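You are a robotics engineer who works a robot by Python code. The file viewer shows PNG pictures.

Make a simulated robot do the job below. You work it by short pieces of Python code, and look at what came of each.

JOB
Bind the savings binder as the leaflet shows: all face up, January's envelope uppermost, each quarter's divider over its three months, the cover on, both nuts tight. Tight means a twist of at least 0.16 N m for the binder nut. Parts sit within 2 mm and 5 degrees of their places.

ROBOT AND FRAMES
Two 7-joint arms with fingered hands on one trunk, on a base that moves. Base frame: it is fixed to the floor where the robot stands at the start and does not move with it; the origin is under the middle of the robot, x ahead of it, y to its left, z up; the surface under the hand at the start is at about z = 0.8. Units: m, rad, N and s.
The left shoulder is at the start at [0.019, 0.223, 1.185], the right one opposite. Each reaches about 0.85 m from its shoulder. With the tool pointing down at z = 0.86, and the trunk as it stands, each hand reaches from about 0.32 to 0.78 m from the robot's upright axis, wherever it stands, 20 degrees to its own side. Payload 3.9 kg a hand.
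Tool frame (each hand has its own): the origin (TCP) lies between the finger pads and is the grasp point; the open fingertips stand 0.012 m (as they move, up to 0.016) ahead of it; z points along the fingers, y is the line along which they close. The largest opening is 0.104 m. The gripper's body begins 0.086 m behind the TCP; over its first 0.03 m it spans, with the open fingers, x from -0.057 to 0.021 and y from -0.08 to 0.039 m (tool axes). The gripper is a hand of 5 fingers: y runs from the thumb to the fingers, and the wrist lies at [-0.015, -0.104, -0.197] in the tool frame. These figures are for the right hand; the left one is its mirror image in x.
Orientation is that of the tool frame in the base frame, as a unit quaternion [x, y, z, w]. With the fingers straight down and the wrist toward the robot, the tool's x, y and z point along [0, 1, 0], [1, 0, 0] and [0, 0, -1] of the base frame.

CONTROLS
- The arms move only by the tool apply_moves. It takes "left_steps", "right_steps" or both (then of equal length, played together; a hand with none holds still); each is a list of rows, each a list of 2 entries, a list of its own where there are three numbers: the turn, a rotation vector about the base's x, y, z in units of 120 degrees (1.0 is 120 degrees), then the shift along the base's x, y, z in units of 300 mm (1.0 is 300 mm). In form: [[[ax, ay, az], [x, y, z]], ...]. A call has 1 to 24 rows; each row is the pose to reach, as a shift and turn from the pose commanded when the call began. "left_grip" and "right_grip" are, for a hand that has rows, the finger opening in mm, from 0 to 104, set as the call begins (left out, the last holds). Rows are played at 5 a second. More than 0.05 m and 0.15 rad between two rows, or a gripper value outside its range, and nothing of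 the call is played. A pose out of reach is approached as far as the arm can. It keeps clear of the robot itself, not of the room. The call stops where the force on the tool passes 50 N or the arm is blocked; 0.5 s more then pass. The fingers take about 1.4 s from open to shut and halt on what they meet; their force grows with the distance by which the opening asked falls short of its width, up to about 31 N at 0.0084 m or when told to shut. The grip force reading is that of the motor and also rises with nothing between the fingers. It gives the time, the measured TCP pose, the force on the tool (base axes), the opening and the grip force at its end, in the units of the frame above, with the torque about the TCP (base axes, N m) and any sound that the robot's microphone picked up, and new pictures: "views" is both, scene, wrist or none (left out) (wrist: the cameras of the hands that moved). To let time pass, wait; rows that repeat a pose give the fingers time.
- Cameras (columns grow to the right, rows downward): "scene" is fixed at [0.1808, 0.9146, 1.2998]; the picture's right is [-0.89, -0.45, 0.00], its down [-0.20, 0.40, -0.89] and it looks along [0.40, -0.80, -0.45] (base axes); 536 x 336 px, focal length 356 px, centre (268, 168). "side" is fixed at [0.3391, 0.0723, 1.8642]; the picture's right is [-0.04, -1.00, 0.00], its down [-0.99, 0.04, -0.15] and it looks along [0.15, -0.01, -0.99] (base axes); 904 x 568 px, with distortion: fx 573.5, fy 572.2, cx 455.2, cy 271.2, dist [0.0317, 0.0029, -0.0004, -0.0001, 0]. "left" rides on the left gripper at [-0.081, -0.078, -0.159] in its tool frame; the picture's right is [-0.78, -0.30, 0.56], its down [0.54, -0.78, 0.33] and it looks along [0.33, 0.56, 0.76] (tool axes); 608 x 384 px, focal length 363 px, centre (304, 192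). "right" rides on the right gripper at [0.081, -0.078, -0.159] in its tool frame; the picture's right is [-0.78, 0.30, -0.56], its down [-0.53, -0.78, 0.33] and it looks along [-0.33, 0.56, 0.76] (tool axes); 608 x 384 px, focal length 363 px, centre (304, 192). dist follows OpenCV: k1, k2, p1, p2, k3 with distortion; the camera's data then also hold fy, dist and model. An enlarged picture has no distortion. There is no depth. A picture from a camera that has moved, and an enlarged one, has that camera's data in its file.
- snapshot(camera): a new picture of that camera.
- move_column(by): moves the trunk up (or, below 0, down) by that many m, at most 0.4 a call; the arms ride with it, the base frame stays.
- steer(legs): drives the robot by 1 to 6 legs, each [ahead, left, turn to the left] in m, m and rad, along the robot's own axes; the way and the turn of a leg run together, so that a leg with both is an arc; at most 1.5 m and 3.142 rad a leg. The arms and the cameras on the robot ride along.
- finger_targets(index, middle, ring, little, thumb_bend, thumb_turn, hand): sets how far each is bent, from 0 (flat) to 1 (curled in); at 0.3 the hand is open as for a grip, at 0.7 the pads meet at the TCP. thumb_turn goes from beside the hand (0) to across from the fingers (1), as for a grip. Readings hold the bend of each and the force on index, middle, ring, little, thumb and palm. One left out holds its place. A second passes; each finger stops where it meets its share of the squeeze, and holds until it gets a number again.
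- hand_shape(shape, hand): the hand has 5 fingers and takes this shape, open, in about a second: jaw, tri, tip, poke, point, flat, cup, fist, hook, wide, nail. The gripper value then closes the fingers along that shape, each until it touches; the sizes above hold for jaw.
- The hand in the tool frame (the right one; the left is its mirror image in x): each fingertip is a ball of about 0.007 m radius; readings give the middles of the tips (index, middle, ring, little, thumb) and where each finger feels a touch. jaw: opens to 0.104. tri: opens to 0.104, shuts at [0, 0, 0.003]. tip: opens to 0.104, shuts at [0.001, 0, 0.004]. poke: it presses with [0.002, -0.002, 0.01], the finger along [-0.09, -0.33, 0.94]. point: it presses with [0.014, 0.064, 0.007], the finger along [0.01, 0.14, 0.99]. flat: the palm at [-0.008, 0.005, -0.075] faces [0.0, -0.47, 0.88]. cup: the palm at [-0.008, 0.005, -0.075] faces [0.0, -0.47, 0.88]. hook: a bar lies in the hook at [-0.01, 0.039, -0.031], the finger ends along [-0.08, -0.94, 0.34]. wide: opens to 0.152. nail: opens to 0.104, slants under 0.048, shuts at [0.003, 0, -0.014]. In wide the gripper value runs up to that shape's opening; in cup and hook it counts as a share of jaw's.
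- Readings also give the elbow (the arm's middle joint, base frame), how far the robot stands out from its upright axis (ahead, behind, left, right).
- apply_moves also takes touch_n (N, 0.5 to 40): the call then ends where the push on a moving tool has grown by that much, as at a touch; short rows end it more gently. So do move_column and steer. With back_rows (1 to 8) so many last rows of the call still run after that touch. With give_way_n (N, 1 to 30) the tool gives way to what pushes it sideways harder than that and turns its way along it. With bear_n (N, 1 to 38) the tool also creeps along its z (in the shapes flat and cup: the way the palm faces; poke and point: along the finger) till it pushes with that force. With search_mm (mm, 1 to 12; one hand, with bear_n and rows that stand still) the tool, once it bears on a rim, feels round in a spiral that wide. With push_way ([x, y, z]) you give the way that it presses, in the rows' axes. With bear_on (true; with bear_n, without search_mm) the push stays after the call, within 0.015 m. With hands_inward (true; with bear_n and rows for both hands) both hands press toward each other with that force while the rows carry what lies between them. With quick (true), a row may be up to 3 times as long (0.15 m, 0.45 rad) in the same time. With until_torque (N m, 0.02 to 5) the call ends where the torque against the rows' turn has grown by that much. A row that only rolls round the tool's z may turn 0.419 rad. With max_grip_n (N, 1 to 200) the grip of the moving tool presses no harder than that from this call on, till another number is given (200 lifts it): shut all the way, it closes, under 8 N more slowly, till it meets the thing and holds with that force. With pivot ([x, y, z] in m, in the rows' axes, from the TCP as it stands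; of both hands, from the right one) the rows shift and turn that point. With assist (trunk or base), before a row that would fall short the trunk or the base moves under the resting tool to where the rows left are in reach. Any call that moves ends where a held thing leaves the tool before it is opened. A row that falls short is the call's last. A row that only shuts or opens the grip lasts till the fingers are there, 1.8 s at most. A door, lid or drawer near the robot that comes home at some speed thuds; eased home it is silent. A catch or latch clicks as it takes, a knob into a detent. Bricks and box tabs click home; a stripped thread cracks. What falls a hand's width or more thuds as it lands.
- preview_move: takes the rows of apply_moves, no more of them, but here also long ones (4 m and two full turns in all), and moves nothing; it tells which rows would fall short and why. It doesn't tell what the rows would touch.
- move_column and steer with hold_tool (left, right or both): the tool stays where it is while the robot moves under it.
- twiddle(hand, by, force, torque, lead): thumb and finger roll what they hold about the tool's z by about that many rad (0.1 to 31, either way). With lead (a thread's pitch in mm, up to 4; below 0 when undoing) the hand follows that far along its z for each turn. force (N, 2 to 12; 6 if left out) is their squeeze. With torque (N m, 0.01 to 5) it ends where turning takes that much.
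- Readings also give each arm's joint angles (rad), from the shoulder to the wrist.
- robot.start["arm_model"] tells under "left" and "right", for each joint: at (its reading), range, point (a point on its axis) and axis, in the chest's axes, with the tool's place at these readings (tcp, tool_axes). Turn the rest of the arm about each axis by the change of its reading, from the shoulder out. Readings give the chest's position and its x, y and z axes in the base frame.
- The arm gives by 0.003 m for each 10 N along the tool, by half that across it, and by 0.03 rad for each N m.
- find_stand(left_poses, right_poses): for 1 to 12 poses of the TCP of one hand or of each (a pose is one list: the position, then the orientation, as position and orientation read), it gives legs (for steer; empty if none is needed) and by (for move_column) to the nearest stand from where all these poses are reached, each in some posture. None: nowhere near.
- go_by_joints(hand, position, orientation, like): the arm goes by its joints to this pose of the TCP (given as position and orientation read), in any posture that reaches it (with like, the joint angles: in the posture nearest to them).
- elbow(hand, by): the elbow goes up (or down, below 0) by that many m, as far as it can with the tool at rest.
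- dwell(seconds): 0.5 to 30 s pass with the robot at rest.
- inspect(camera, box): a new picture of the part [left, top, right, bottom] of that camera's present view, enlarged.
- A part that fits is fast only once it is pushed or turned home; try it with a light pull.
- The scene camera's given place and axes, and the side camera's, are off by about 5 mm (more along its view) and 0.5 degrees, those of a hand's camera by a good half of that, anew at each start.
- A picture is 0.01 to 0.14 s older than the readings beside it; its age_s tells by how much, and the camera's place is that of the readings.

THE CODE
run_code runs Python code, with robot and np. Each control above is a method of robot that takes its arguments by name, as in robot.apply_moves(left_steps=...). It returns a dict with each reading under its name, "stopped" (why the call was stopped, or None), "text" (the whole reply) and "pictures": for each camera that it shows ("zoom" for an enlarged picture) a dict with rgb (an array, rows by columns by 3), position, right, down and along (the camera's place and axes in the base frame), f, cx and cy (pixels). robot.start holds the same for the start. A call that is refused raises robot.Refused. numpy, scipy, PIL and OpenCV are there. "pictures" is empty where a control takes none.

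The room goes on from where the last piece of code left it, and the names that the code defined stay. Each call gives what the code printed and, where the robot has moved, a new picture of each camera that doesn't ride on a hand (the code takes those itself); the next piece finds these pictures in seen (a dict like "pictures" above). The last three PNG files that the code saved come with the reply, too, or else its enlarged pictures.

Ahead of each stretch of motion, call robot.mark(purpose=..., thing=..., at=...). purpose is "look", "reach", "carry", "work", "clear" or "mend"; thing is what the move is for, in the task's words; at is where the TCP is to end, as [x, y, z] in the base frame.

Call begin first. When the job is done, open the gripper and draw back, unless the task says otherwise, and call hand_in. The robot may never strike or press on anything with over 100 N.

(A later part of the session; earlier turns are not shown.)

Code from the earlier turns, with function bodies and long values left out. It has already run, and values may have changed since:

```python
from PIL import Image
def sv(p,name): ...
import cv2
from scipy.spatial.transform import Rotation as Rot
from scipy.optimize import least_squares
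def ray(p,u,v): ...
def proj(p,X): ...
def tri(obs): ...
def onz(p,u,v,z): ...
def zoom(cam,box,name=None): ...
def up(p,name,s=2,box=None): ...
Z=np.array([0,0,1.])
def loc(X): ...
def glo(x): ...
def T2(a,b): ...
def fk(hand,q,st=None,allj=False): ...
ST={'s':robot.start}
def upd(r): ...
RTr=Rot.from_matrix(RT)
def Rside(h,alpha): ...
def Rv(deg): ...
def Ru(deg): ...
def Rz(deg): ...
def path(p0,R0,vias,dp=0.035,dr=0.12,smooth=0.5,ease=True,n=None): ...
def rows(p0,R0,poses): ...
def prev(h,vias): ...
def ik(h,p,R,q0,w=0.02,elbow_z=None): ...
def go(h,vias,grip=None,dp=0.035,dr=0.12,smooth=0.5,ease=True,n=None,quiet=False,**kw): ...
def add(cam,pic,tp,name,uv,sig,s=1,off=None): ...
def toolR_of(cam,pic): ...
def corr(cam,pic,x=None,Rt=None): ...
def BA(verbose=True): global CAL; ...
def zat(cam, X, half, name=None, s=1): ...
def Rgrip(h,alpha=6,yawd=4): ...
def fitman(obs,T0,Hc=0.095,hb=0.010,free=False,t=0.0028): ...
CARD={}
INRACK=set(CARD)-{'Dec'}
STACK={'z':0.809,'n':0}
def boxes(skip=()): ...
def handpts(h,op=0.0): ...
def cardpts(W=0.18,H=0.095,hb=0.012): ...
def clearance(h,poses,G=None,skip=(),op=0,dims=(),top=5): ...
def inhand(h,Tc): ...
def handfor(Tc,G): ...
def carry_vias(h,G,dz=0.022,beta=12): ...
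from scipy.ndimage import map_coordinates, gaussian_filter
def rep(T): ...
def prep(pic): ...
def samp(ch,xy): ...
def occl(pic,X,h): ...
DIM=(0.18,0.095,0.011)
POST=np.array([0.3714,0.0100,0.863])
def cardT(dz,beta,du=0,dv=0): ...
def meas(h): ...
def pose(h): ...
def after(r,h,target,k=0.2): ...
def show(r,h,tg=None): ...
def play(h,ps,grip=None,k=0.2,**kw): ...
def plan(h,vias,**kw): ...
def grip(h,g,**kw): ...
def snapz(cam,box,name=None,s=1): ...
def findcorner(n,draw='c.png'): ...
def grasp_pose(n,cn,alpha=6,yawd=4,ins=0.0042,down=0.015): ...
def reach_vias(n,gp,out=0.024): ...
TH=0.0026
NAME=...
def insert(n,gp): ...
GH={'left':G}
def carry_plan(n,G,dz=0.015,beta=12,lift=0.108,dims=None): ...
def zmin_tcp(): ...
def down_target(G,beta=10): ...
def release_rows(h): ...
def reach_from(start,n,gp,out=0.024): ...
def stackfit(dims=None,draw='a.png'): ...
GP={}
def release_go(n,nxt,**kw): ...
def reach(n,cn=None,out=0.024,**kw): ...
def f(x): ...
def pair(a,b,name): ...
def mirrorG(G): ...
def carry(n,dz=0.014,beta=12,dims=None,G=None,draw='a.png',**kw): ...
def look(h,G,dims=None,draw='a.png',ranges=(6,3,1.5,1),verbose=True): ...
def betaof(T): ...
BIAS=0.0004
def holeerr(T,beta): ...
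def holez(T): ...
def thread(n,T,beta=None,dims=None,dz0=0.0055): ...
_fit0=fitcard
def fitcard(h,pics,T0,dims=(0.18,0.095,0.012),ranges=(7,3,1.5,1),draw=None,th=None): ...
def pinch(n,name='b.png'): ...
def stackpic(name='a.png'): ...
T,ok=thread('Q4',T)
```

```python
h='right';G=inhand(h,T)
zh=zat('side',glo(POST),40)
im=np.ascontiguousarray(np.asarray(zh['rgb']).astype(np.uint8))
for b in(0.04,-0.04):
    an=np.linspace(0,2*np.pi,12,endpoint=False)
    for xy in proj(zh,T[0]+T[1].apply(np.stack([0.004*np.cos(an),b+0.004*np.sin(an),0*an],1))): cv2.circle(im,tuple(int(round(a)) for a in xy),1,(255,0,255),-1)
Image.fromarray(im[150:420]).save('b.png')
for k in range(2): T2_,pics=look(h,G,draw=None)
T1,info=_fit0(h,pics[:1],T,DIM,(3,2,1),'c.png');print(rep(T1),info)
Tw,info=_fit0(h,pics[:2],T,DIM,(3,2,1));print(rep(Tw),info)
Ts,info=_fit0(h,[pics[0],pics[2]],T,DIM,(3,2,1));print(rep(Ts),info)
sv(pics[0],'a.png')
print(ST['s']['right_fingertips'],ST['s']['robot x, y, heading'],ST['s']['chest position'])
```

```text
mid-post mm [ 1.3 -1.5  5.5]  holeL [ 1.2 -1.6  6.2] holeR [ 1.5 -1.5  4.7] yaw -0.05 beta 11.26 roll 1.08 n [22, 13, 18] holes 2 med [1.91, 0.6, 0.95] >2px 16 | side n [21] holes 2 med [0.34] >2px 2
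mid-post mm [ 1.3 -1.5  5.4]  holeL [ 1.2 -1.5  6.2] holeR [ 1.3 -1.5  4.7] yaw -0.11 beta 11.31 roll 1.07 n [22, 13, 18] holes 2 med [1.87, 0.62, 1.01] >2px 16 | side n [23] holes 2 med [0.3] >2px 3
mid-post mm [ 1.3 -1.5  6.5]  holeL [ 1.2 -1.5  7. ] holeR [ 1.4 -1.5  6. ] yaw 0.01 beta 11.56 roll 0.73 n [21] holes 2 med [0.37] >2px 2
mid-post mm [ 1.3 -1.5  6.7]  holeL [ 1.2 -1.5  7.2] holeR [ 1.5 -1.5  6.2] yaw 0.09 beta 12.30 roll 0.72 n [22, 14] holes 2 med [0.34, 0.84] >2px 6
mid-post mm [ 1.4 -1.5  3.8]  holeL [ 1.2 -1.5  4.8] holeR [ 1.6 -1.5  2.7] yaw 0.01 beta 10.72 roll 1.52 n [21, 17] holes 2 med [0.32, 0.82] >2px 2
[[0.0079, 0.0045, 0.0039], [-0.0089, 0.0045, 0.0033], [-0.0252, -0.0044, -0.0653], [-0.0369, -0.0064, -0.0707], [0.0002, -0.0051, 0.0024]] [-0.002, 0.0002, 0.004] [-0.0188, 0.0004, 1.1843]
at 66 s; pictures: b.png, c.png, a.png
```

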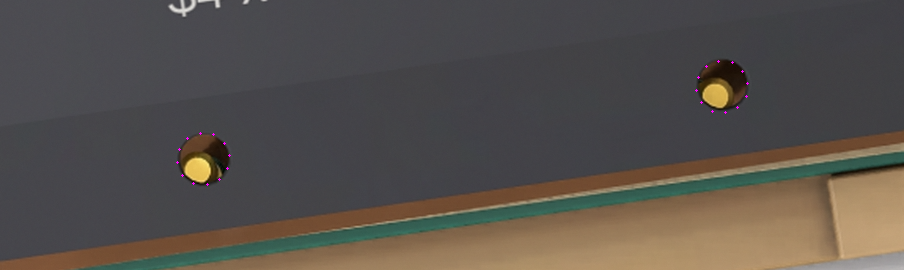

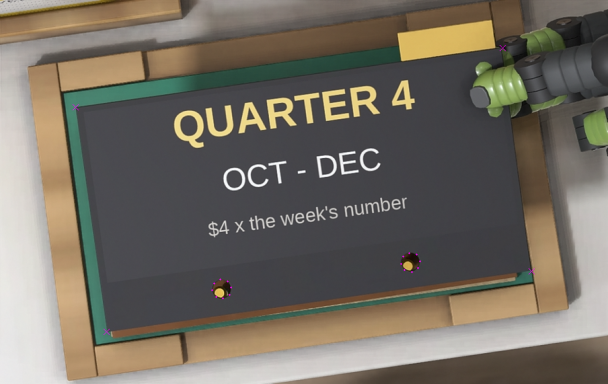

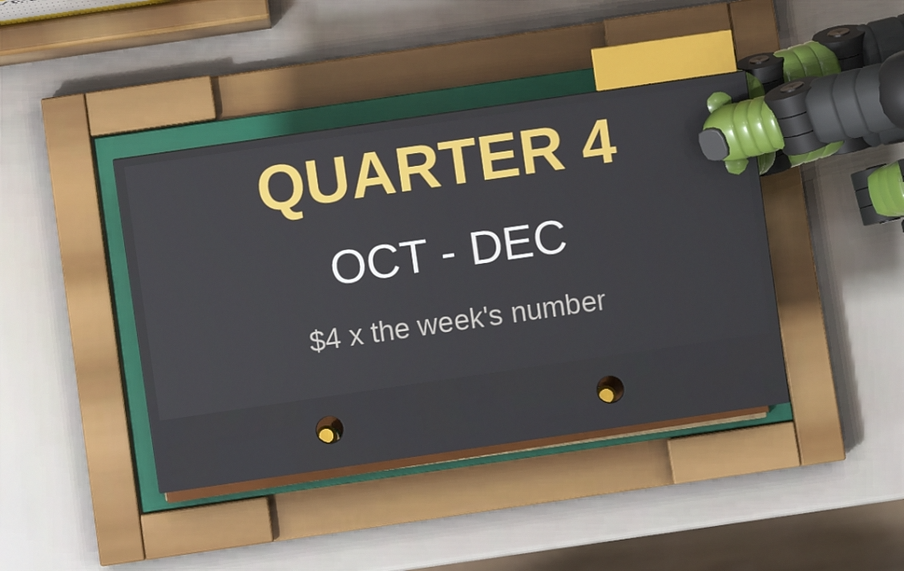

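```python
def lat_err(T,b):
    Tt=cardT(0,b,BIAS);e=[loc(T[0]+T[1].apply([0,s,0])-Tt[0]-Tt[1].apply([0,s,0]))[:2] for s in(0.04,-0.04)]
    return (e[0]+e[1])/2,(e[1][0]-e[0][0])/0.08
def aimT(T,dz,b,keep):
    m,y=lat_err(T,b);Tt=cardT(dz,b,BIAS+m[0]*keep,m[1]*keep)
    return Tt[0],Rot.from_rotvec(Z*y*keep)*Tt[1]
def descend(n,T,b,dims=None,keep=0.25):
    h=CARD[n]['h'];G=inhand(h,T);dz=down_target(G,b);z=np.mean(holez(T));d1=max(dz,-0.007)
    lv=([z-(z-0.005)*0.6] if z>0.009 else [])+[min(z-0.0012,0.005),0.002,-0.002]+([d1] if d1<-0.003 else [])
    play(h,[handfor(aimT(T,a,b,keep),G) for a in lv],k=0)
    T,pics=look(h,G,dims,'a.png',ranges=(9,4,2,1))
    ok=max(holez(T))<lv[-1]+0.0035 and max(holez(T))<0.0005
    return T,G,dz,ok,lv[-1]
def finish(n,T,dz,b):
    h=CARD[n]['h'];z=np.mean(holez(T))
    if z-dz<0.003:return
    m,y=lat_err(T,b);p,R=pose(h);d=glo([-m[0]*0.6,-m[1]*0.6,0]);dd=max(dz-z,zmin_tcp()-p[2])
    play(h,[(p+d*min(1,a*2)+Z*dd*a,R) for a in(0.35,0.75,1.0)],k=0)
T,G,dz,ok,lv=descend('Q4',T,11.5);print(ok,dz)
if ok:
    finish('Q4',T,dz,11.5);T,pics=look(h,G,ranges=(9,4,2,1))
```

```text
t 67.6  loc [ 0.4378 -0.0745  0.8696] F [ 0.3  0.5 -0.1] open 0.0003 ff [14.9, 14.1, 0.0, 0.0, 28.8, 0.0] err [-1.1  2.3  0.1] 0.47deg elb z 1.10
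mid-post mm [-0.7 -0.6 -7.9]  holeL [-1.1 -0.6 -8.6] holeR [-0.2 -0.6 -7.2] yaw 0.90 beta 12.88 roll -1.03 n [21, 14, 17] holes 2 med [1.67, 0.81, 0.85] >2px 13 | side n [21] holes 2 med [0.23] >2px 0
True -0.02
t 68.5  loc [ 0.4394 -0.0753  0.8564] F [ 0.7 -0.6  0.1] open 0.0003 ff [15.7, 13.1, 0.0, 0.0, 28.9, 0.0] err [ 0.1  1.1 -1. ] 0.35deg elb z 1.09
mid-post mm [ -0.3  -0.5 -17.1]  holeL [ -0.9  -0.5 -16.8] holeR [  0.3  -0.5 -17.5] yaw 0.81 beta 10.95 roll 0.54 n [21, 14, 16] holes 2 med [0.85, 0.84, 0.3] >2px 10 | side n [21] holes 2 med [0.27] >2px 1
at 69 s; pictures: scene, side, a.png
```

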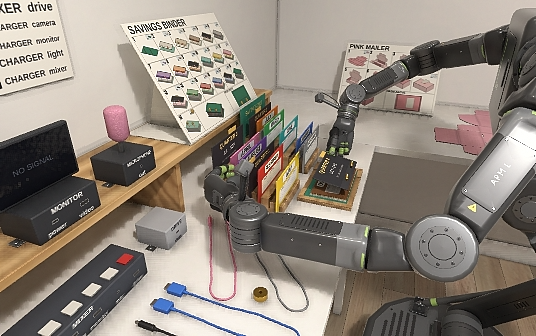

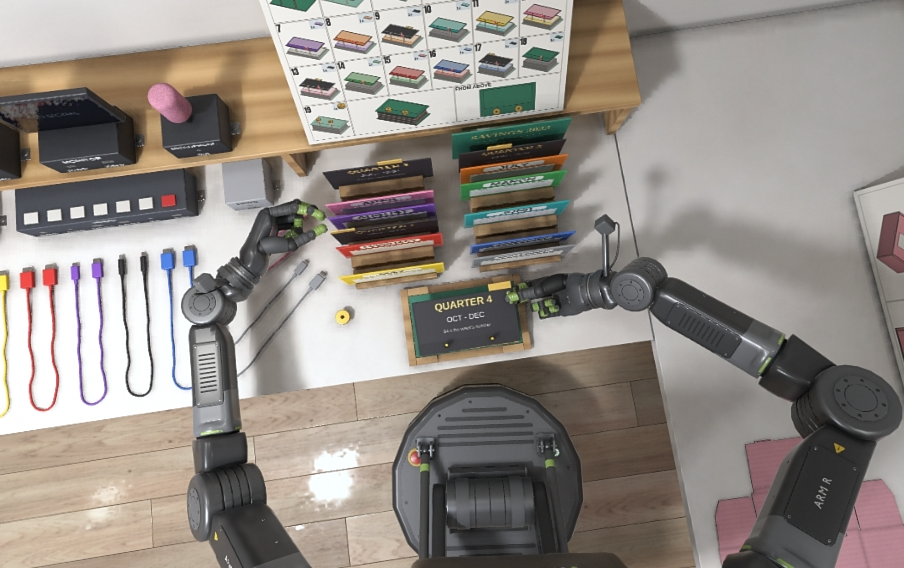

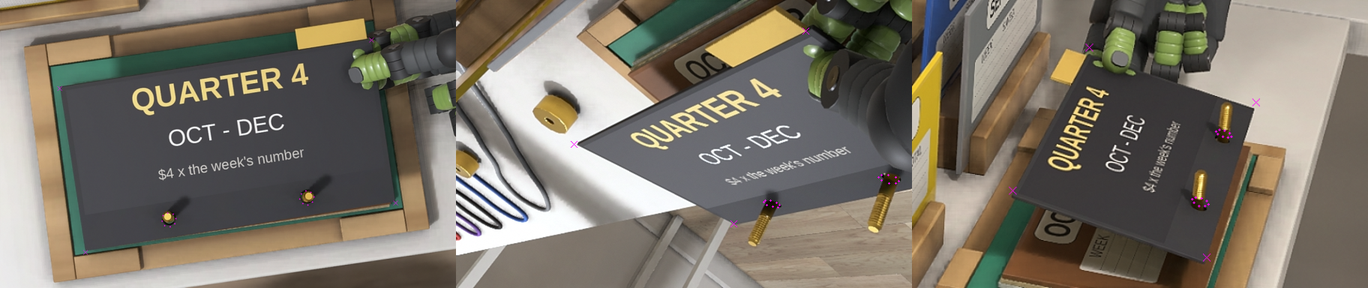

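```python
_boxes=boxes
def boxes(skip=()):
    B=_boxes(skip)
    for n,(a,b) in dict(Q1=(0.14,0.18),Q2=(0.095,0.135),Q3=(0.045,0.085),Q4=(0.0,0.04)).items():
        if n in B:
            c=CARD[n];B[n][1][2]=c['top'];B[n+'tab']=([c['u']-.0015,c['vR']+a-0.003,c['top']],[c['u']+.0015,c['vR']+b+0.003,c['top']+0.013])
    return B
release_go('Q4','Sep')
reach('Sep');stackpic()
ok=pinch('Sep')
```

```text
t 69.8  loc [ 0.4377 -0.1002  0.8571] F [ 0.7 -0.1  0.2] open 0.0114 ff [0.1, 0.0, 0.0, 0.0, 0.0, 0.0] err [-1.6  0.3 -1.3] 0.40deg elb z 1.09
Sep corner off mm 0.8 -1.0
13 [('hand', 'Sep', 12.1, 12.75), ('hand', 'Jan', 12.9, 12.75), ('hand', 'table', 19.2, 0.0)]
t 72.8  loc [ 0.5081 -0.2152  0.8849] F [1.4 0.4 0.4] open 0.0073 ff [0.1, 0.0, 0.0, 0.1, 0.0, 0.1] err [-1.1 -0.3  0.3] 0.08deg elb z 0.95
t 73.9  loc [ 0.5073 -0.1917  0.8845] F [ 0.  -0.5  1.1] open 0.0073 ff [0.0, 0.0, 0.0, 0.1, 0.0, 0.1] err [-1.9 -0.8 -0.1] 0.13deg elb z 0.95
t 75.2  loc [ 0.5074 -0.1919  0.8847] F [-0.9 -0.   0.4] open 0.0000 ff [15.9, 13.2, 0.0, 0.1, 29.1, 0.0] err [-1.4 -0.8  0.1] 0.10deg elb z 0.95
pinch [[0.0081, 0.0009, 0.0039], [-0.0092, 0.002, 0.0025], None, None, [0.0002, -0.0023, 0.0028]] True
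at 75 s; pictures: scene, side, a.png, b.png
```

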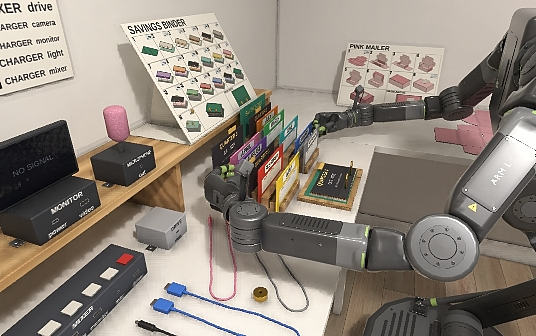

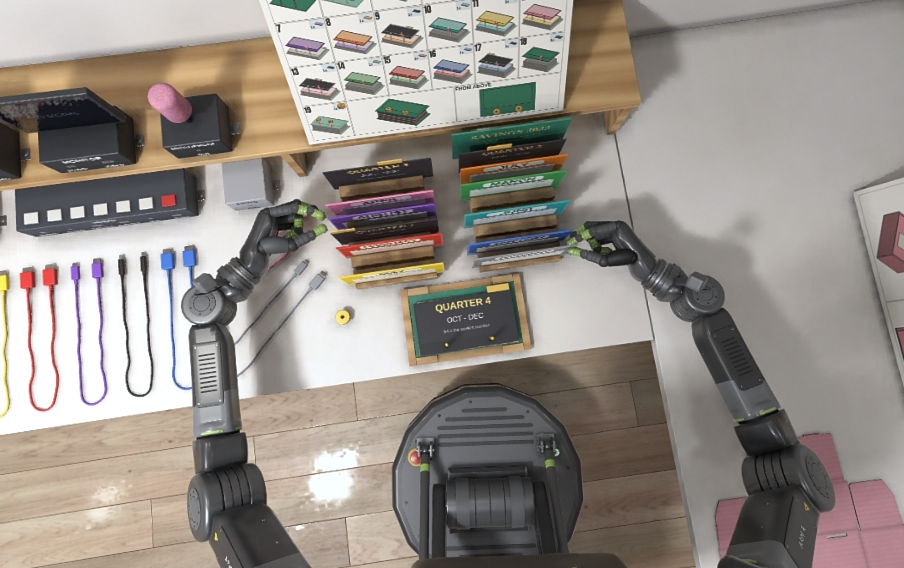

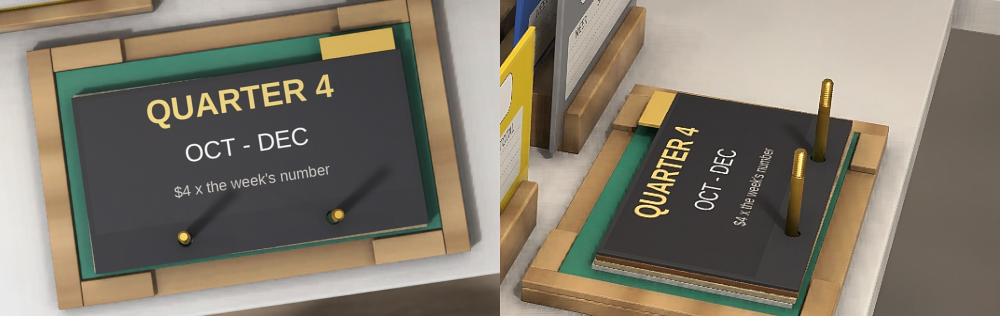

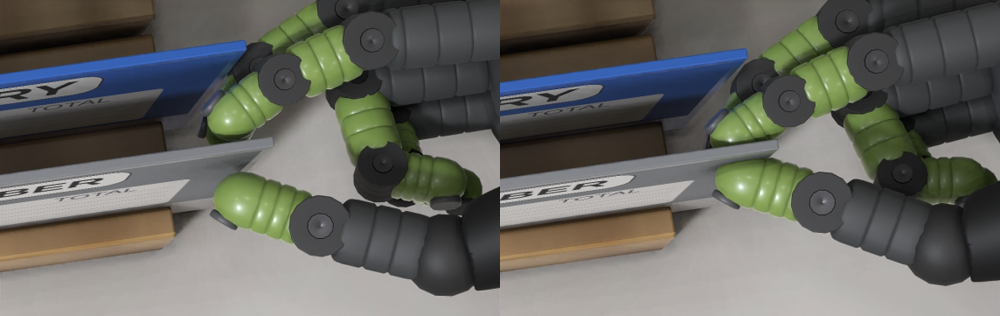

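```python
def blendG(A,B,k): return (A[0]*(1-k)+B[0]*k,Rot.from_rotvec((B[1]*A[1].inv()).as_rotvec()*k)*A[1])
GH['right']=blendG(GH['right'],mirrorG(GH['left']),0.4)
def carry_plan(n,G,dz=0.015,beta=12,lift=None,dims=None):
    h=CARD[n]['h'];c=CARD[n];p,R=pose(h);pe,Re=handfor(cardT(dz,beta),G);l=loc(p);le=loc(pe);rv=(Re*R.inv()).as_rotvec()
    H=(dims or DIM)[1]
    fr=[CARD[m]['top']+(0.013 if m[0]=='Q' else 0)-0.25*max(0,c['u']-CARD[m]['u']-0.03) for m in INRACK if CARD[m]['u']<c['u']-0.01 and m!=n]
    if lift is None: lift=max([0.055]+[t-(c['top']-H)+0.02 for t in fr])
    best=None
    for extra in(0,0.01,0.02,0.035):
        zt=l[2]+lift+extra;a=0.55
        vi=[(p+[0,0,0.03],R,0.018),(p+[0,0,lift+extra],R,0.035)]
        vi.append((glo([l[0]*(1-a)+le[0]*a,l[1]*0.55+le[1]*0.45,max(zt-0.025,le[2]+0.07+extra)]),Rot.from_rotvec(rv*0.6)*R))
        vi.append((glo([le[0],le[1],le[2]+0.035]),Rot.from_rotvec(rv*0.98)*R))
        vi.append((pe,Re,0.02))
        ps=plan(h,vi,smooth=0.55)
        c2=clearance(h,ps[2:-1],G,skip=(n,),dims=dims or DIM,top=30)
        c2=[x for x in c2 if not(x[1].startswith('rack') and x[4]<1.1)][:3]
        if c2[0][2]>10:break
    print(len(ps),'lift %.3f'%(lift+extra),[(a,b,float(c),e) for a,b,c,d,e,f,g in c2])
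    return ps,c2[0][2]
def place(n,dz=0.012,beta=12,dims=None,G=None,**kw):
    h=CARD[n]['h'];T=carry(n,dz=dz,beta=beta,dims=dims,G=G,**kw)
    if dims is None: GH[h]=blendG(GH[h],inhand(h,T),0.5)
    b=float(np.clip(betaof(T),beta-2.5,beta+2.5))
    if holeerr(T,b)>0.0035 or min(holez(T))<0.005:
        G=inhand(h,T);play(h,[handfor(aimT(T,0.0075,b,0.15),G)],k=0);T,pics=look(h,G,dims)
    T,G,dzt,ok,lv=descend(n,T,b,dims);print('threaded' if ok else 'HUNG?',round(dzt,4))
    if ok and np.mean(holez(T))-dzt>0.003:
        finish(n,T,dzt,b);T,pics=look(h,G,dims,ranges=(9,4,2,1))
    return T,G,ok
T,G,ok=place('Sep')
```

```text
17 lift 0.055 [('hand', 'Jan', 12.4, 0.0), ('card', 'postR', 18.3, 12.75), ('card', 'postL', 18.3, 12.75)]
t 79.0  loc [ 0.4405 -0.0747  0.8852] F [-0.1  0.1 -0.2] open 0.0000 ff [15.4, 13.8, 0.0, 0.0, 29.0, 0.1] err [ 1.4 -0.1 -1. ] 0.48deg elb z 1.11
mid-post mm [-0.3  0.1 12.5]  holeL [-1.2  0.1 13.4] holeR [ 0.6  0.1 11.7] yaw 0.98 beta 11.88 roll 1.24 n [21, 14, 17] holes 2 med [0.28, 0.4, 2.26] >2px 14 | side n [21] holes 2 med [0.2] >2px 0
t 80.4  loc [ 0.4388 -0.0752  0.8677] F [-0.2 -0.3  0. ] open 0.0000 ff [15.4, 14.0, 0.1, 0.0, 29.1, 0.0] err [ 0.3  0.2 -0.7] 0.23deg elb z 1.10
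mid-post mm [ 0.5 -0.7 -5. ]  holeL [ 0.4 -0.7 -5.9] holeR [ 0.6 -0.7 -4.2] yaw 0.42 beta 11.74 roll -1.27 n [23, 14, 16] holes 2 med [0.41, 0.9, 2.23] >2px 15 | side n [22] holes 2 med [0.22] >2px 0
threaded -0.02
t 81.5  loc [ 0.4363 -0.0744  0.855 ] F [ 0.9 -1.4  0.8] open 0.0000 ff [14.7, 14.3, 0.1, 0.0, 28.8, 0.1] err [-2.   0.6  0.5] 0.23deg elb z 1.10
mid-post mm [ -0.8   0.9 -22.7]  holeL [ -0.7   0.9 -22. ] holeR [ -1.    0.9 -23.5] yaw -0.49 beta 12.41 roll 1.09 n [22, 12, 18] holes 2 med [0.58, 0.4, 0.89] >2px 3 | side n [22] holes 2 med [0.13] >2px 0
at 82 s; pictures: scene, side, a.png
```

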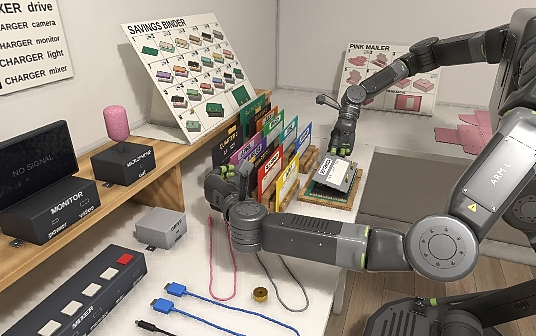

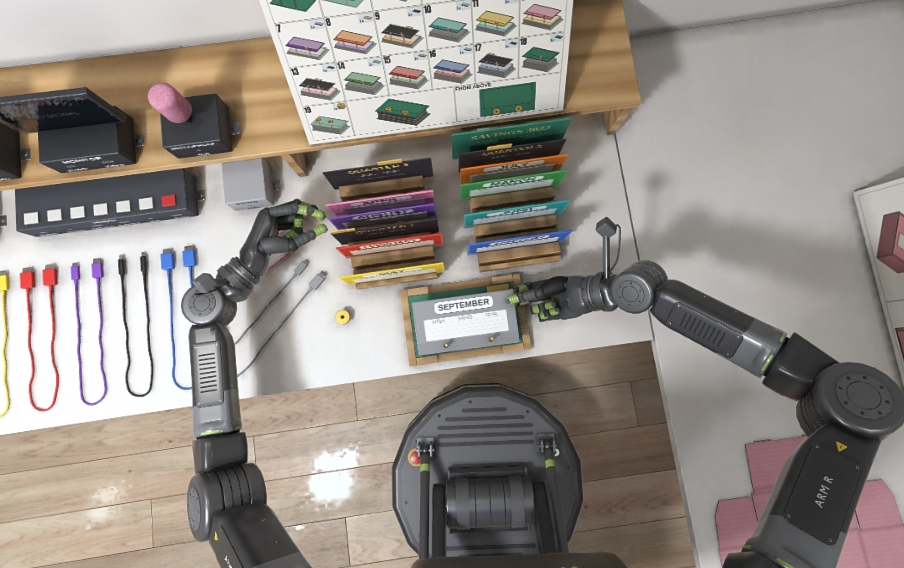

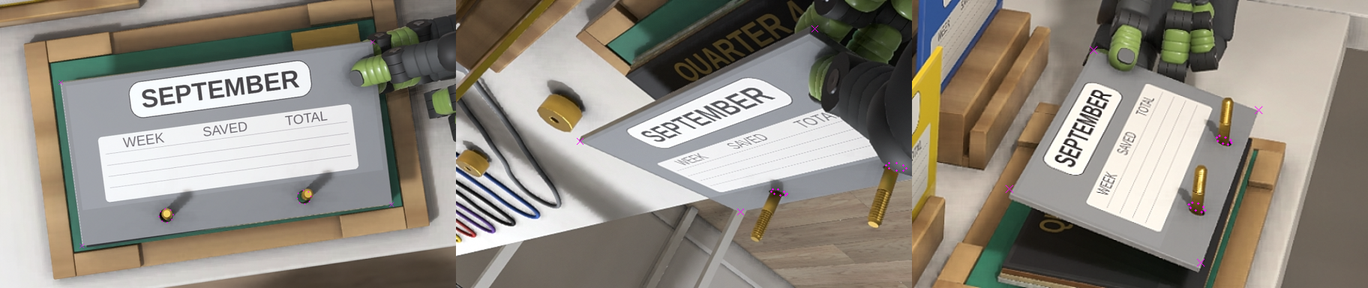

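```python
release_go('Sep','Jul')
reach('Jul');stackpic()
ok=pinch('Aug')
```

```text
t 82.7  loc [ 0.4375 -0.0987  0.8561] F [0.7 0.7 0.7] open 0.0134 ff [0.0, 0.0, 0.1, 0.1, 0.0, 0.0] err [-0.8  0.3  0.6] 0.32deg elb z 1.10
Jul corner off mm 1.0 0.2
13 [('hand', 'Jul', 11.0, 12.75), ('hand', 'Mar', 11.3, 12.25), ('hand', 'Q2', 11.8, 12.75)]
t 85.8  loc [ 0.6531 -0.2132  0.9336] F [0.2 0.2 0.9] open 0.0061 ff [0.0, 0.0, 0.1, 0.1, 0.0, 0.0] err [-0.6  0.5  0.1] 0.32deg elb z 1.02
t 87.2  loc [0.6053 0.2138 0.9161] F [-0.2 -0.1 -0.1] open 0.0061 ff [0.1, 0.1, 0.1, 0.0, 0.0, 0.1] err [ 1.4  1.8 -1.1] 0.21deg elb z 0.95
t 88.5  loc [0.6052 0.2138 0.9163] F [-0.9 -0.2 -0.5] open 0.0000 ff [15.3, 13.2, 0.0, 0.0, 29.8, 0.1] err [ 1.   1.5 -0.7] 0.32deg elb z 0.95
pinch [[-0.0083, 0.0021, 0.0043], [0.0086, 0.0017, 0.0036], None, None, [0.0007, -0.0012, 0.003]] True
at 89 s; pictures: scene, side, a.png, b.png
```

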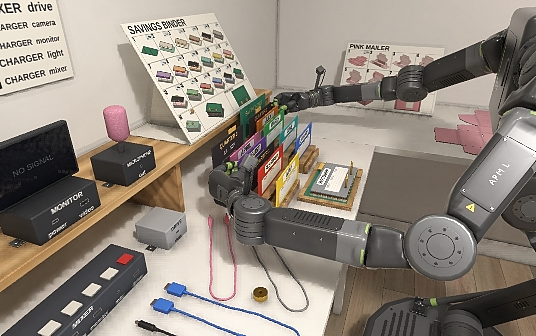

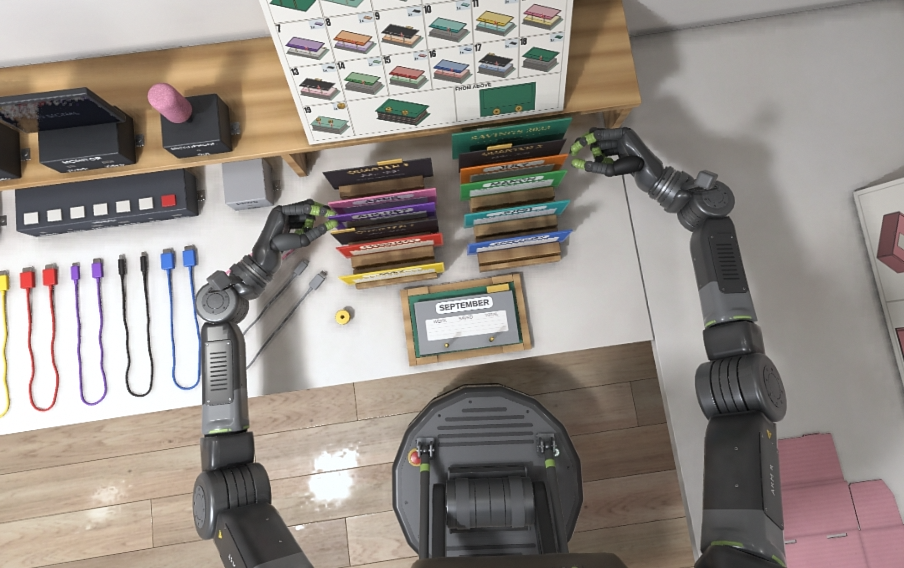

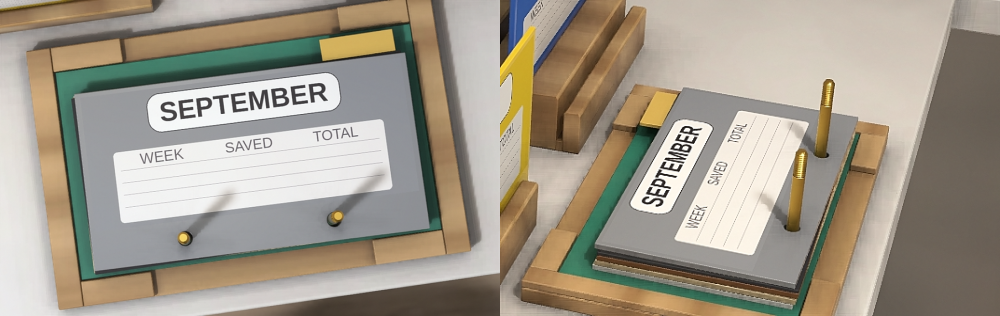

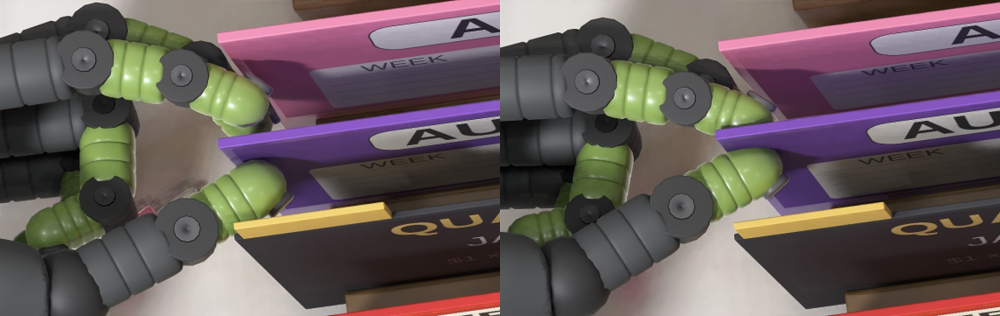

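```python
T,G,ok=place('Aug')
```

```text
19 lift 0.120 [('card', 'Q1tab', 15.3, 3.0), ('card', 'postR', 18.3, 14.75), ('card', 'postL', 18.3, 14.75)]
t 92.7  loc [0.4371 0.097  0.8882] F [-0.1  0.1 -0.1] open 0.0000 ff [16.0, 14.9, 0.1, 0.0, 30.7, 0.0] err [-0.3  0.5  1. ] 0.31deg elb z 1.04
mid-post mm [-1.3 -1.   6.7]  holeL [-0.9 -1.   5.8] holeR [-1.7 -1.   7.6] yaw -0.30 beta 11.95 roll -1.32 n [18, 11] holes 1 med [1.02, 0.93] >2px 6 | side n [19] holes 1 med [0.38] >2px 3
t 93.9  loc [0.4364 0.0984 0.8764] F [ 0.3 -0.2  1.4] open 0.0000 ff [17.9, 11.9, 0.0, 0.1, 31.1, 0.1] err [-1.1  0.7  0.8] 0.06deg elb z 1.04
mid-post mm [ -1.1  -1.8 -10.6]  holeL [ -0.7  -1.8 -10.7] holeR [ -1.4  -1.8 -10.5] yaw -0.47 beta 13.99 roll -0.19 n [16, 9] holes 1 med [0.64, 0.43] >2px 8 | side n [19] holes 1 med [0.26] >2px 6
threaded -0.02
t 94.8  loc [0.4386 0.0999 0.8649] F [ 1.  -0.9  0.4] open 0.0000 ff [18.5, 11.4, 0.0, 0.0, 31.4, 0.0] err [ 0.4  1.2 -1.3] 0.30deg elb z 1.04
mid-post mm [-0.9 -0.4 -7.9]  holeL [-0.5 -0.4 -8.5] holeR [-1.3 -0.4 -7.2] yaw -0.43 beta 8.36 roll -0.92 n [16, 9] holes 1 med [1.09, 0.16] >2px 5 | side n [18] holes 1 med [0.3] >2px 3
at 95 s; pictures: scene, side, a.png
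```

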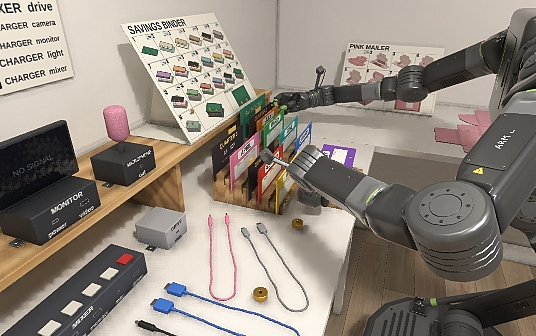

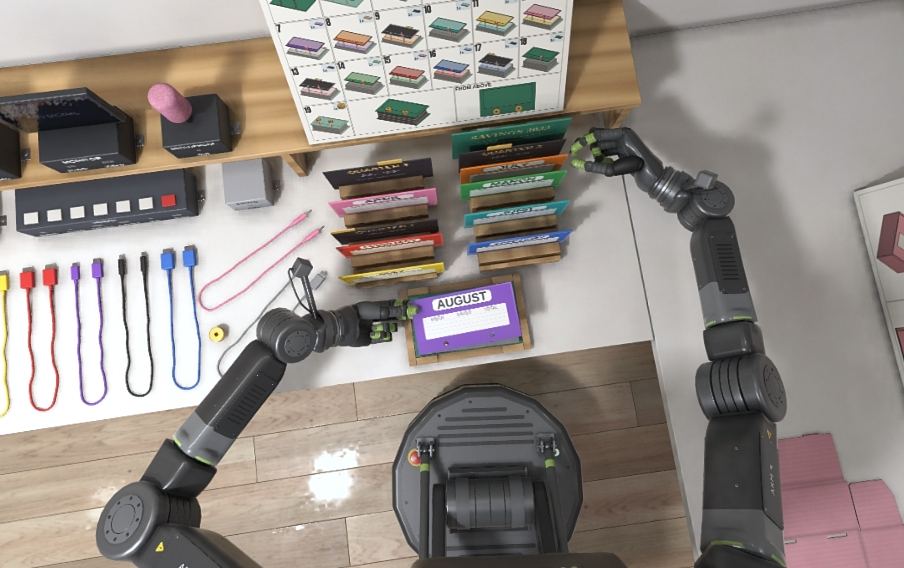

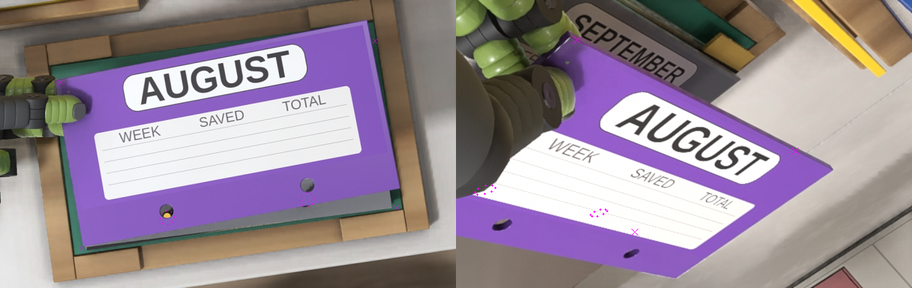

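```python
def coarse(h,pic,T0,dims,pivot):
    W,H,hb=dims;ch=[gaussian_filter(c,1.2) for c in prep(pic)]
    P=[];N=[]
    for f in np.linspace(0.04,0.96,22):
        P+= [(H-hb,W*(f-.5),0),(-hb,W*(f-.5),0)];N+=[(1,0,0),(-1,0,0)]
    for f in np.linspace(0.06,0.94,12):
        P+= [(H*f-hb,W/2,0),(H*f-hb,-W/2,0)];N+=[(0,1,0),(0,-1,0)]
    for b in(0.04,-0.04):
        for a in np.linspace(0,2*np.pi,14,endpoint=False): P.append((0.004*np.cos(a),b+0.004*np.sin(a),0));N.append((-np.cos(a),-np.sin(a),0))
    P=np.array(P);N=np.array(N,float);k=~occl(pic,T0[0]+T0[1].apply(P),h);P=P[k];N=N[k]
    Xi=T0[0]+T0[1].apply(P-N*0.0011);Xo=T0[0]+T0[1].apply(P+N*0.0011)
    gr=np.arange(-0.008,0.0081,0.0008);D=np.stack(list(np.meshgrid(gr,gr))+[np.zeros((len(gr),)*2)],-1).reshape(-1,1,3);best=(-1e9,)
    for y in np.arange(-9,9.01,0.4):
        Ry=Rz(y);a=samp(ch,proj(pic,pivot+Ry.apply(Xi-pivot)+D));b=samp(ch,proj(pic,pivot+Ry.apply(Xo-pivot)+D))
        ref=np.median(a,axis=1,keepdims=True)
        s=(np.sqrt(np.linalg.norm(b-ref,axis=-1)+4)-np.sqrt(np.linalg.norm(a-ref,axis=-1)+4)).mean(1);j=s.argmax()
        if s[j]>best[0]:best=(s[j],y,D[j,0])
    Ry=Rz(best[1]);return (pivot+Ry.apply(T0[0]-pivot)+best[2],Ry*T0[1]),best
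LASTFIT={}
def look(h,G,dims=None,draw='a.png',ranges=(6,3,1.5,1),verbose=True):
    dims=dims or DIM
    p,R=pose(h);Tp=(p+R.apply(G[0]),R*G[1]);c=Tp[0]+Tp[1].apply([dims[1]/2-dims[2],0,0])
    pics=[zat('side',c,76 if dims[0]<0.19 else 82),snapz(h,[270,220,530,384] if h=='left' else [78,220,338,384])]
    if h=='right': pics.append(zat('scene',c,42))
    Tc_,bst=coarse(h,pics[0],Tp,dims,p)
    T1,info1=_fit0(h,pics[:1],Tc_,dims,(3,2,1))
    T,info=fitcard(h,pics,T1,dims=dims,draw=draw,ranges=(5,2.5,1.2))
    sd=info.split('| side ')[1]
    good=('holes 2' in sd) and int(sd.split('>2px ')[1])<=5 and int(sd.split('[')[1].split(']')[0])>=19
    LASTFIT.update(good=good,pics=pics)
    if draw:
        im=Image.open(draw);im.resize((int(im.width*0.75),int(im.height*0.75)),Image.LANCZOS).save(draw)
    if verbose:print(rep(T),'| coarse yaw %.1f'%bst[1],'| side',sd,'GOOD' if good else 'BAD FIT')
    return T,pics
h='left'
T,pics=look(h,G,draw='b.png')
p,R=pose(h)
robot.mark(purpose='mend',thing=NAME['Aug'],at=list(p+Z*0.022))
play(h,[(p+Z*a,R) for a in(0.007,0.016,0.022)],k=0)
T,pics=look(h,G);print(ST['s']['left_touch'],T[1].inv().apply(pose(h)[0]-T[0]))
```

```text
mid-post mm [ 3.4  0.5 16.7]  holeL [ 1.7  0.2 12.2] holeR [ 5.   0.8 21.2] yaw 5.21 beta 22.99 roll -7.05 | coarse yaw 2.6 | side n [20] holes 2 med [0.22] >2px 4 GOOD
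t 95.8  loc [0.4376 0.1006 0.8873] F [0.  0.2 0.1] open 0.0000 ff [16.3, 14.8, 0.0, 0.1, 30.7, 0.1] err [-0.6  1.9 -0.9] 0.28deg elb z 1.04
mid-post mm [ 4.8  1.  14.5]  holeL [ 3.2  1.  15.3] holeR [ 6.4  1.1 13.8] yaw 2.20 beta 8.00 roll 1.06 | coarse yaw 2.2 | side n [21] holes 2 med [0.17] >2px 0 GOOD
[[-0.0091, 0.0022, 0.004], [0.0083, 0.0022, 0.0037], None, None, [0.0, -0.001, 0.003]] [ 0.066   0.0853 -0.0011]
at 96 s; pictures: scene, side, b.png, a.png
```

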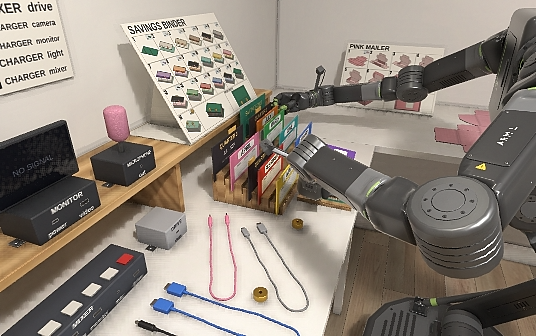

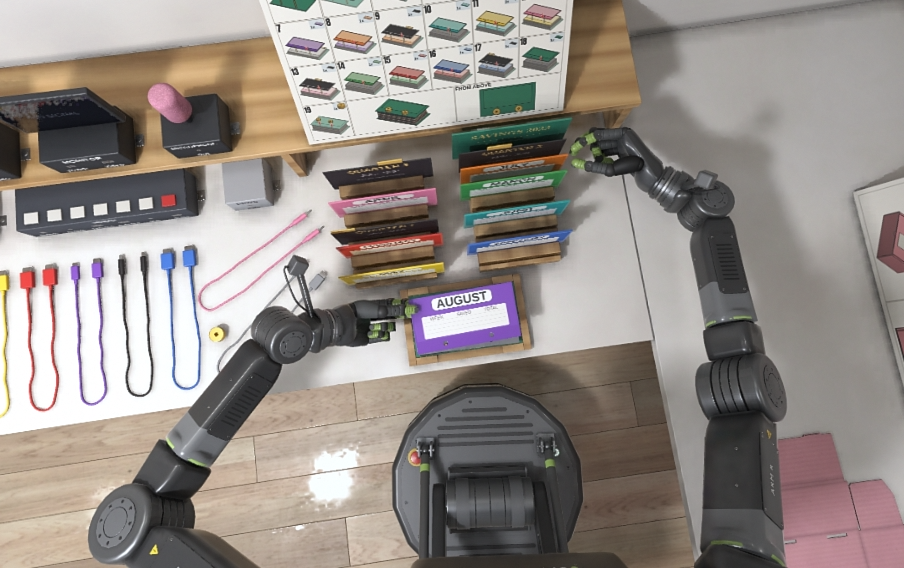

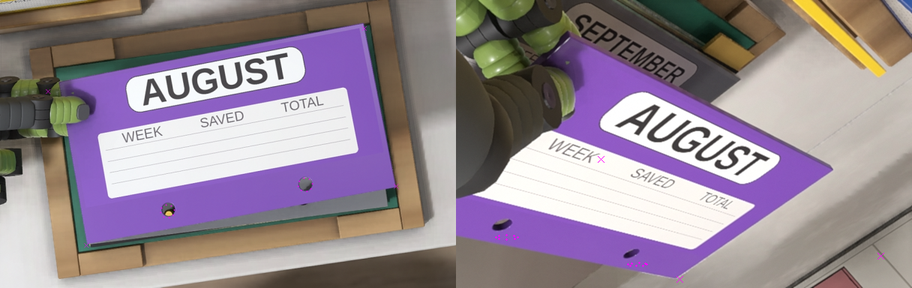

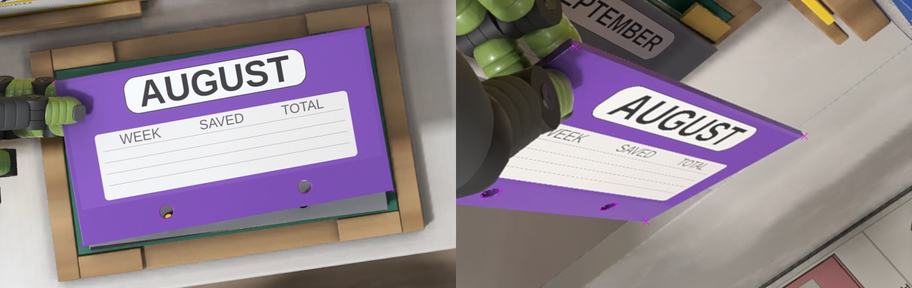

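```python
PIN={'p':None}
_ls=least_squares
def _fit0(h,pics,T0,dims=(0.18,0.095,0.011),ranges=(7,3,1.5,1),draw=None,th=None):
    W,H,hb=dims;th=th or TH
    cor=[np.array(c) for c in [(H-hb,W/2,0),(H-hb,-W/2,0),(-hb,-W/2,0),(-hb,W/2,0)]];nor=[np.array(c,float) for c in[(1,0,0),(0,-1,0),(-1,0,0),(0,1,0)]]
    chs=[prep(p) for p in pics];T=T0
    for rg in ranges:
        M=[]
        for pi,(pic,ch) in enumerate(zip(pics,chs)):
            Hh,Ww=ch[0].shape;wc=1.0 if pi==0 else 0.5
            for e in range(4):
                A,B=cor[e],cor[(e+1)%4];ns=6 if e%2==0 else 4
                for s in range(ns):
                    f=np.linspace((s+.12)/ns,(s+.88)/ns,16)[:,None];P=A*(1-f)+B*f
                    X=T[0]+T[1].apply(P);Xb=T[0]+T[1].apply(P+[0,0,-th]);xy=proj(pic,X);xb=proj(pic,Xb)
                    ok=~occl(pic,X,h)&(xy[:,0]>4)&(xy[:,0]<Ww-5)&(xy[:,1]>4)&(xy[:,1]<Hh-5)
                    if ok.sum()<10:continue
                    t=xy[-1]-xy[0];t/=np.linalg.norm(t);n=np.array([-t[1],t[0]])
                    if n@(proj(pic,X[8]+T[1].apply(nor[e])*0.002)-xy[8])<0:n=-n
                    sc=pic['f']/np.linalg.norm(X[8]-pic['position'])*1e-3
                    band=max(((xb-xy)@n).mean(),0)
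                    Rr_=(min(rg,2.0) if pi==0 else rg)*sc+1.5;offs=np.arange(-Rr_-1,Rr_+band+1.3,0.25)
                    I=samp(ch,xy[ok][:,None]+offs[None,:,None]*n)
                    g=np.linalg.norm(np.median(I[:,4:]-I[:,:-4],axis=0),axis=-1);og=offs[2:-2]
                    cand=np.arange(-Rr_,Rr_,0.25);g=np.sqrt(g+1)
                    scv=np.interp(cand+band*0.6,og,g) if band<2.5 else 0.4*np.interp(cand,og,g)+0.6*np.interp(cand+band,og,g)
                    scv=scv*(1-0.25*(cand/Rr_)**2);j=scv.argmax()
                    if scv[j]<2.0:continue
                    Pm=P[ok].mean(0);M.append((pi,Pm,n,proj(pic,T[0]+T[1].apply(Pm))@n+cand[j],wc))
            if pi==0:
                for b in(0.04,-0.04):
                    an=np.linspace(0,2*np.pi,40,endpoint=False);c0=np.array([0,b,0]);ci=np.stack([np.cos(an),np.sin(an),0*an],1)
                    xi,xo,xo2=[proj(pic,T[0]+T[1].apply(c0+ci*rr)) for rr in(0.0036,0.0044,0.0056)]
                    sc=pic['f']/np.linalg.norm(T[0]-pic['position'])*1e-3;rh=min(rg,2.5)
                    gr=np.arange(-rh*sc,rh*sc,0.25 if rh<1.6 else 0.5);D=np.stack(np.meshgrid(gr,gr),-1).reshape(-1,1,2)
                    Io=samp(ch,xo+D);Ii=samp(ch,xi+D);ref=np.median(samp(ch,xo2+D),axis=1,keepdims=True)
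                    scv=np.sqrt(np.linalg.norm(Ii-ref,axis=-1)+2).mean(1)-np.sqrt(np.linalg.norm(Io-ref,axis=-1)+2).mean(1)
                    j=scv.argmax();c=proj(pic,T[0]+T[1].apply(c0))+D[j,0]
                    if scv[j]>0.6:
                        M.append((pi,c0,np.array([1.,0]),c[0],2.0));M.append((pi,c0,np.array([0,1.]),c[1],2.0))
        pis=np.array([m[0] for m in M]);PP=np.array([m[1] for m in M]);NN=np.array([m[2] for m in M]);DD=np.array([m[3] for m in M]);WW=np.array([m[4] for m in M])
        def f(x):
            Rn=Rot.from_rotvec(x[3:])*T[1];X=T[0]+x[:3]+Rn.apply(PP);e=np.zeros(len(M))
            for pi,pic in enumerate(pics):
                k=pis==pi
                if k.any():e[k]=((proj(pic,X[k])*NN[k]).sum(1)-DD[k])*WW[k]
            pin=[] if PIN['p'] is None else [(Rn.inv().apply(PIN['p']-T[0]-x[:3])[2]+th/2)/0.003]*6
            return np.concatenate([e,x[:3]/0.02,x[3:]/0.2,pin])
        s=_ls(f,np.zeros(6),loss='soft_l1',f_scale=1.0,x_scale=[1e-3]*3+[1e-2]*3)
        s=_ls(f,s.x,loss='cauchy',f_scale=1.0,x_scale=[1e-3]*3+[1e-2]*3)
        T=(T[0]+s.x[:3],Rot.from_rotvec(s.x[3:])*T[1])
    e=np.abs(s.fun[:len(M)]/WW)
    info='n '+str([int((pis==i).sum()) for i in range(len(pics))])+' holes %d'%((WW>1).sum()//2)+' med '+str([round(float(np.median(e[pis==i])),2) for i in range(len(pics)) if (pis==i).any()])+' >2px %d'%(e>2).sum()
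    if draw:
        ims=[]
        for pic in pics:
            im=np.ascontiguousarray(np.asarray(pic['rgb']).astype(np.uint8));sz=max(1,im.shape[1]//450)
            for c in cor:
                xy=proj(pic,T[0]+T[1].apply(c));cv2.drawMarker(im,tuple(int(round(a)) for a in xy),(255,0,255),cv2.MARKER_TILTED_CROSS,9*sz,sz)
            for b in(0.04,-0.04):
                an=np.linspace(0,2*np.pi,8,endpoint=False)
                for xy in proj(pic,T[0]+T[1].apply(np.stack([0.004*np.cos(an),b+0.004*np.sin(an),0*an],1))): cv2.circle(im,tuple(int(round(a)) for a in xy),sz,(255,0,255),-1)
            ims.append(cv2.resize(im,(608,384),interpolation=cv2.INTER_AREA))
        Image.fromarray(np.concatenate(ims,1)).save(draw)
    return T,info
_look=look
def look(h,G,dims=None,draw='a.png',ranges=None,verbose=True):
    PIN['p']=pose(h)[0]
    try: return _look(h,G,dims,draw,verbose=verbose)
    finally: PIN['p']=None
def seat(n,T,beta=12,dims=None):
    h=CARD[n]['h'];G=inhand(h,T)
    if not LASTFIT['good']: print('stop: bad fit');return T,G,False
    b=float(np.clip(betaof(T),beta-2.5,beta+2.5))
    if holeerr(T,b)>0.0035 or min(holez(T))<0.004:
        play(h,[handfor(aimT(T,0.008,b,0.12),G)],k=0);T,pics=look(h,G,dims)
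        if not LASTFIT['good'] or holeerr(T,b)>0.0035: print('stop: check');return T,G,False
    T,G,dzt,ok,lv=descend(n,T,b,dims);ok=ok and LASTFIT['good'] and holeerr(T,b)<0.0023;print('threaded' if ok else 'HUNG?',round(dzt,4))
    if ok and np.mean(holez(T))-dzt>0.003:
        finish(n,T,dzt,b);T,pics=look(h,G,dims)
    return T,G,ok
def place(n,dz=0.013,beta=12,dims=None,G=None,**kw):
    h=CARD[n]['h'];T=carry(n,dz=dz,beta=beta,dims=dims,G=G,**kw)
    if dims is None and LASTFIT['good']: GH[h]=blendG(GH[h],inhand(h,T),0.4)
    return seat(n,T,beta,dims)
G=inhand(h,T);T,pics=look(h,G)
GH['left']=blendG(mirrorG(GH['right']),inhand(h,T),0.3)
robot.mark(purpose='carry',thing=NAME['Aug'],at=list(handfor(cardT(-0.018,10),G)[0]))
T,G,ok=seat('Aug',T)
```

```text
mid-post mm [ 4.8  0.9 14.5]  holeL [ 3.2  0.9 15.2] holeR [ 6.5  1.  13.8] yaw 2.21 beta 8.01 roll 1.04 | coarse yaw -0.2 | side n [21] holes 2 med [0.11] >2px 0 GOOD
t 96.5  loc [0.438  0.0968 0.8808] F [-0.4 -1.2 -0.1] open 0.0000 ff [16.1, 14.7, 0.0, 0.0, 30.7, 0.0] err [ 1.3  0.9 -1. ] 0.13deg elb z 1.04
mid-post mm [ 0.6  0.7 10.1]  holeL [ 0.3  0.7 10.8] holeR [0.8 0.7 9.3] yaw 0.16 beta 9.92 roll 1.11 | coarse yaw -0.2 | side n [21] holes 2 med [0.16] >2px 2 GOOD
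t 98.0  loc [0.4367 0.0952 0.8632] F [-0.1  0.6  1.6] open 0.0000 ff [17.0, 13.5, 0.0, 0.0, 31.3, 0.0] err [ 0.1 -0.3  0.6] 0.24deg elb z 1.03
mid-post mm [-0.9 -1.  -4.8]  holeL [-0.6 -1.  -5.9] holeR [-1.2 -1.  -3.7] yaw -0.26 beta 7.45 roll -1.56 | coarse yaw -0.6 | side n [21] holes 2 med [0.17] >2px 0 GOOD
threaded -0.0136
t 98.9  loc [0.4376 0.0969 0.8559] F [-0.5  0.2  0.2] open 0.0000 ff [16.2, 14.5, 0.0, 0.0, 30.7, 0.0] err [ 0.4  0.9 -0.1] 0.17deg elb z 1.03
mid-post mm [ -0.1  -0.6 -15. ]  holeL [  0.1  -0.6 -14.9] holeR [ -0.3  -0.6 -15. ] yaw -0.31 beta 9.04 roll 0.13 | coarse yaw -0.6 | side n [21] holes 2 med [0.19] >2px 1 GOOD
at 99 s; pictures: scene, side, a.png
```

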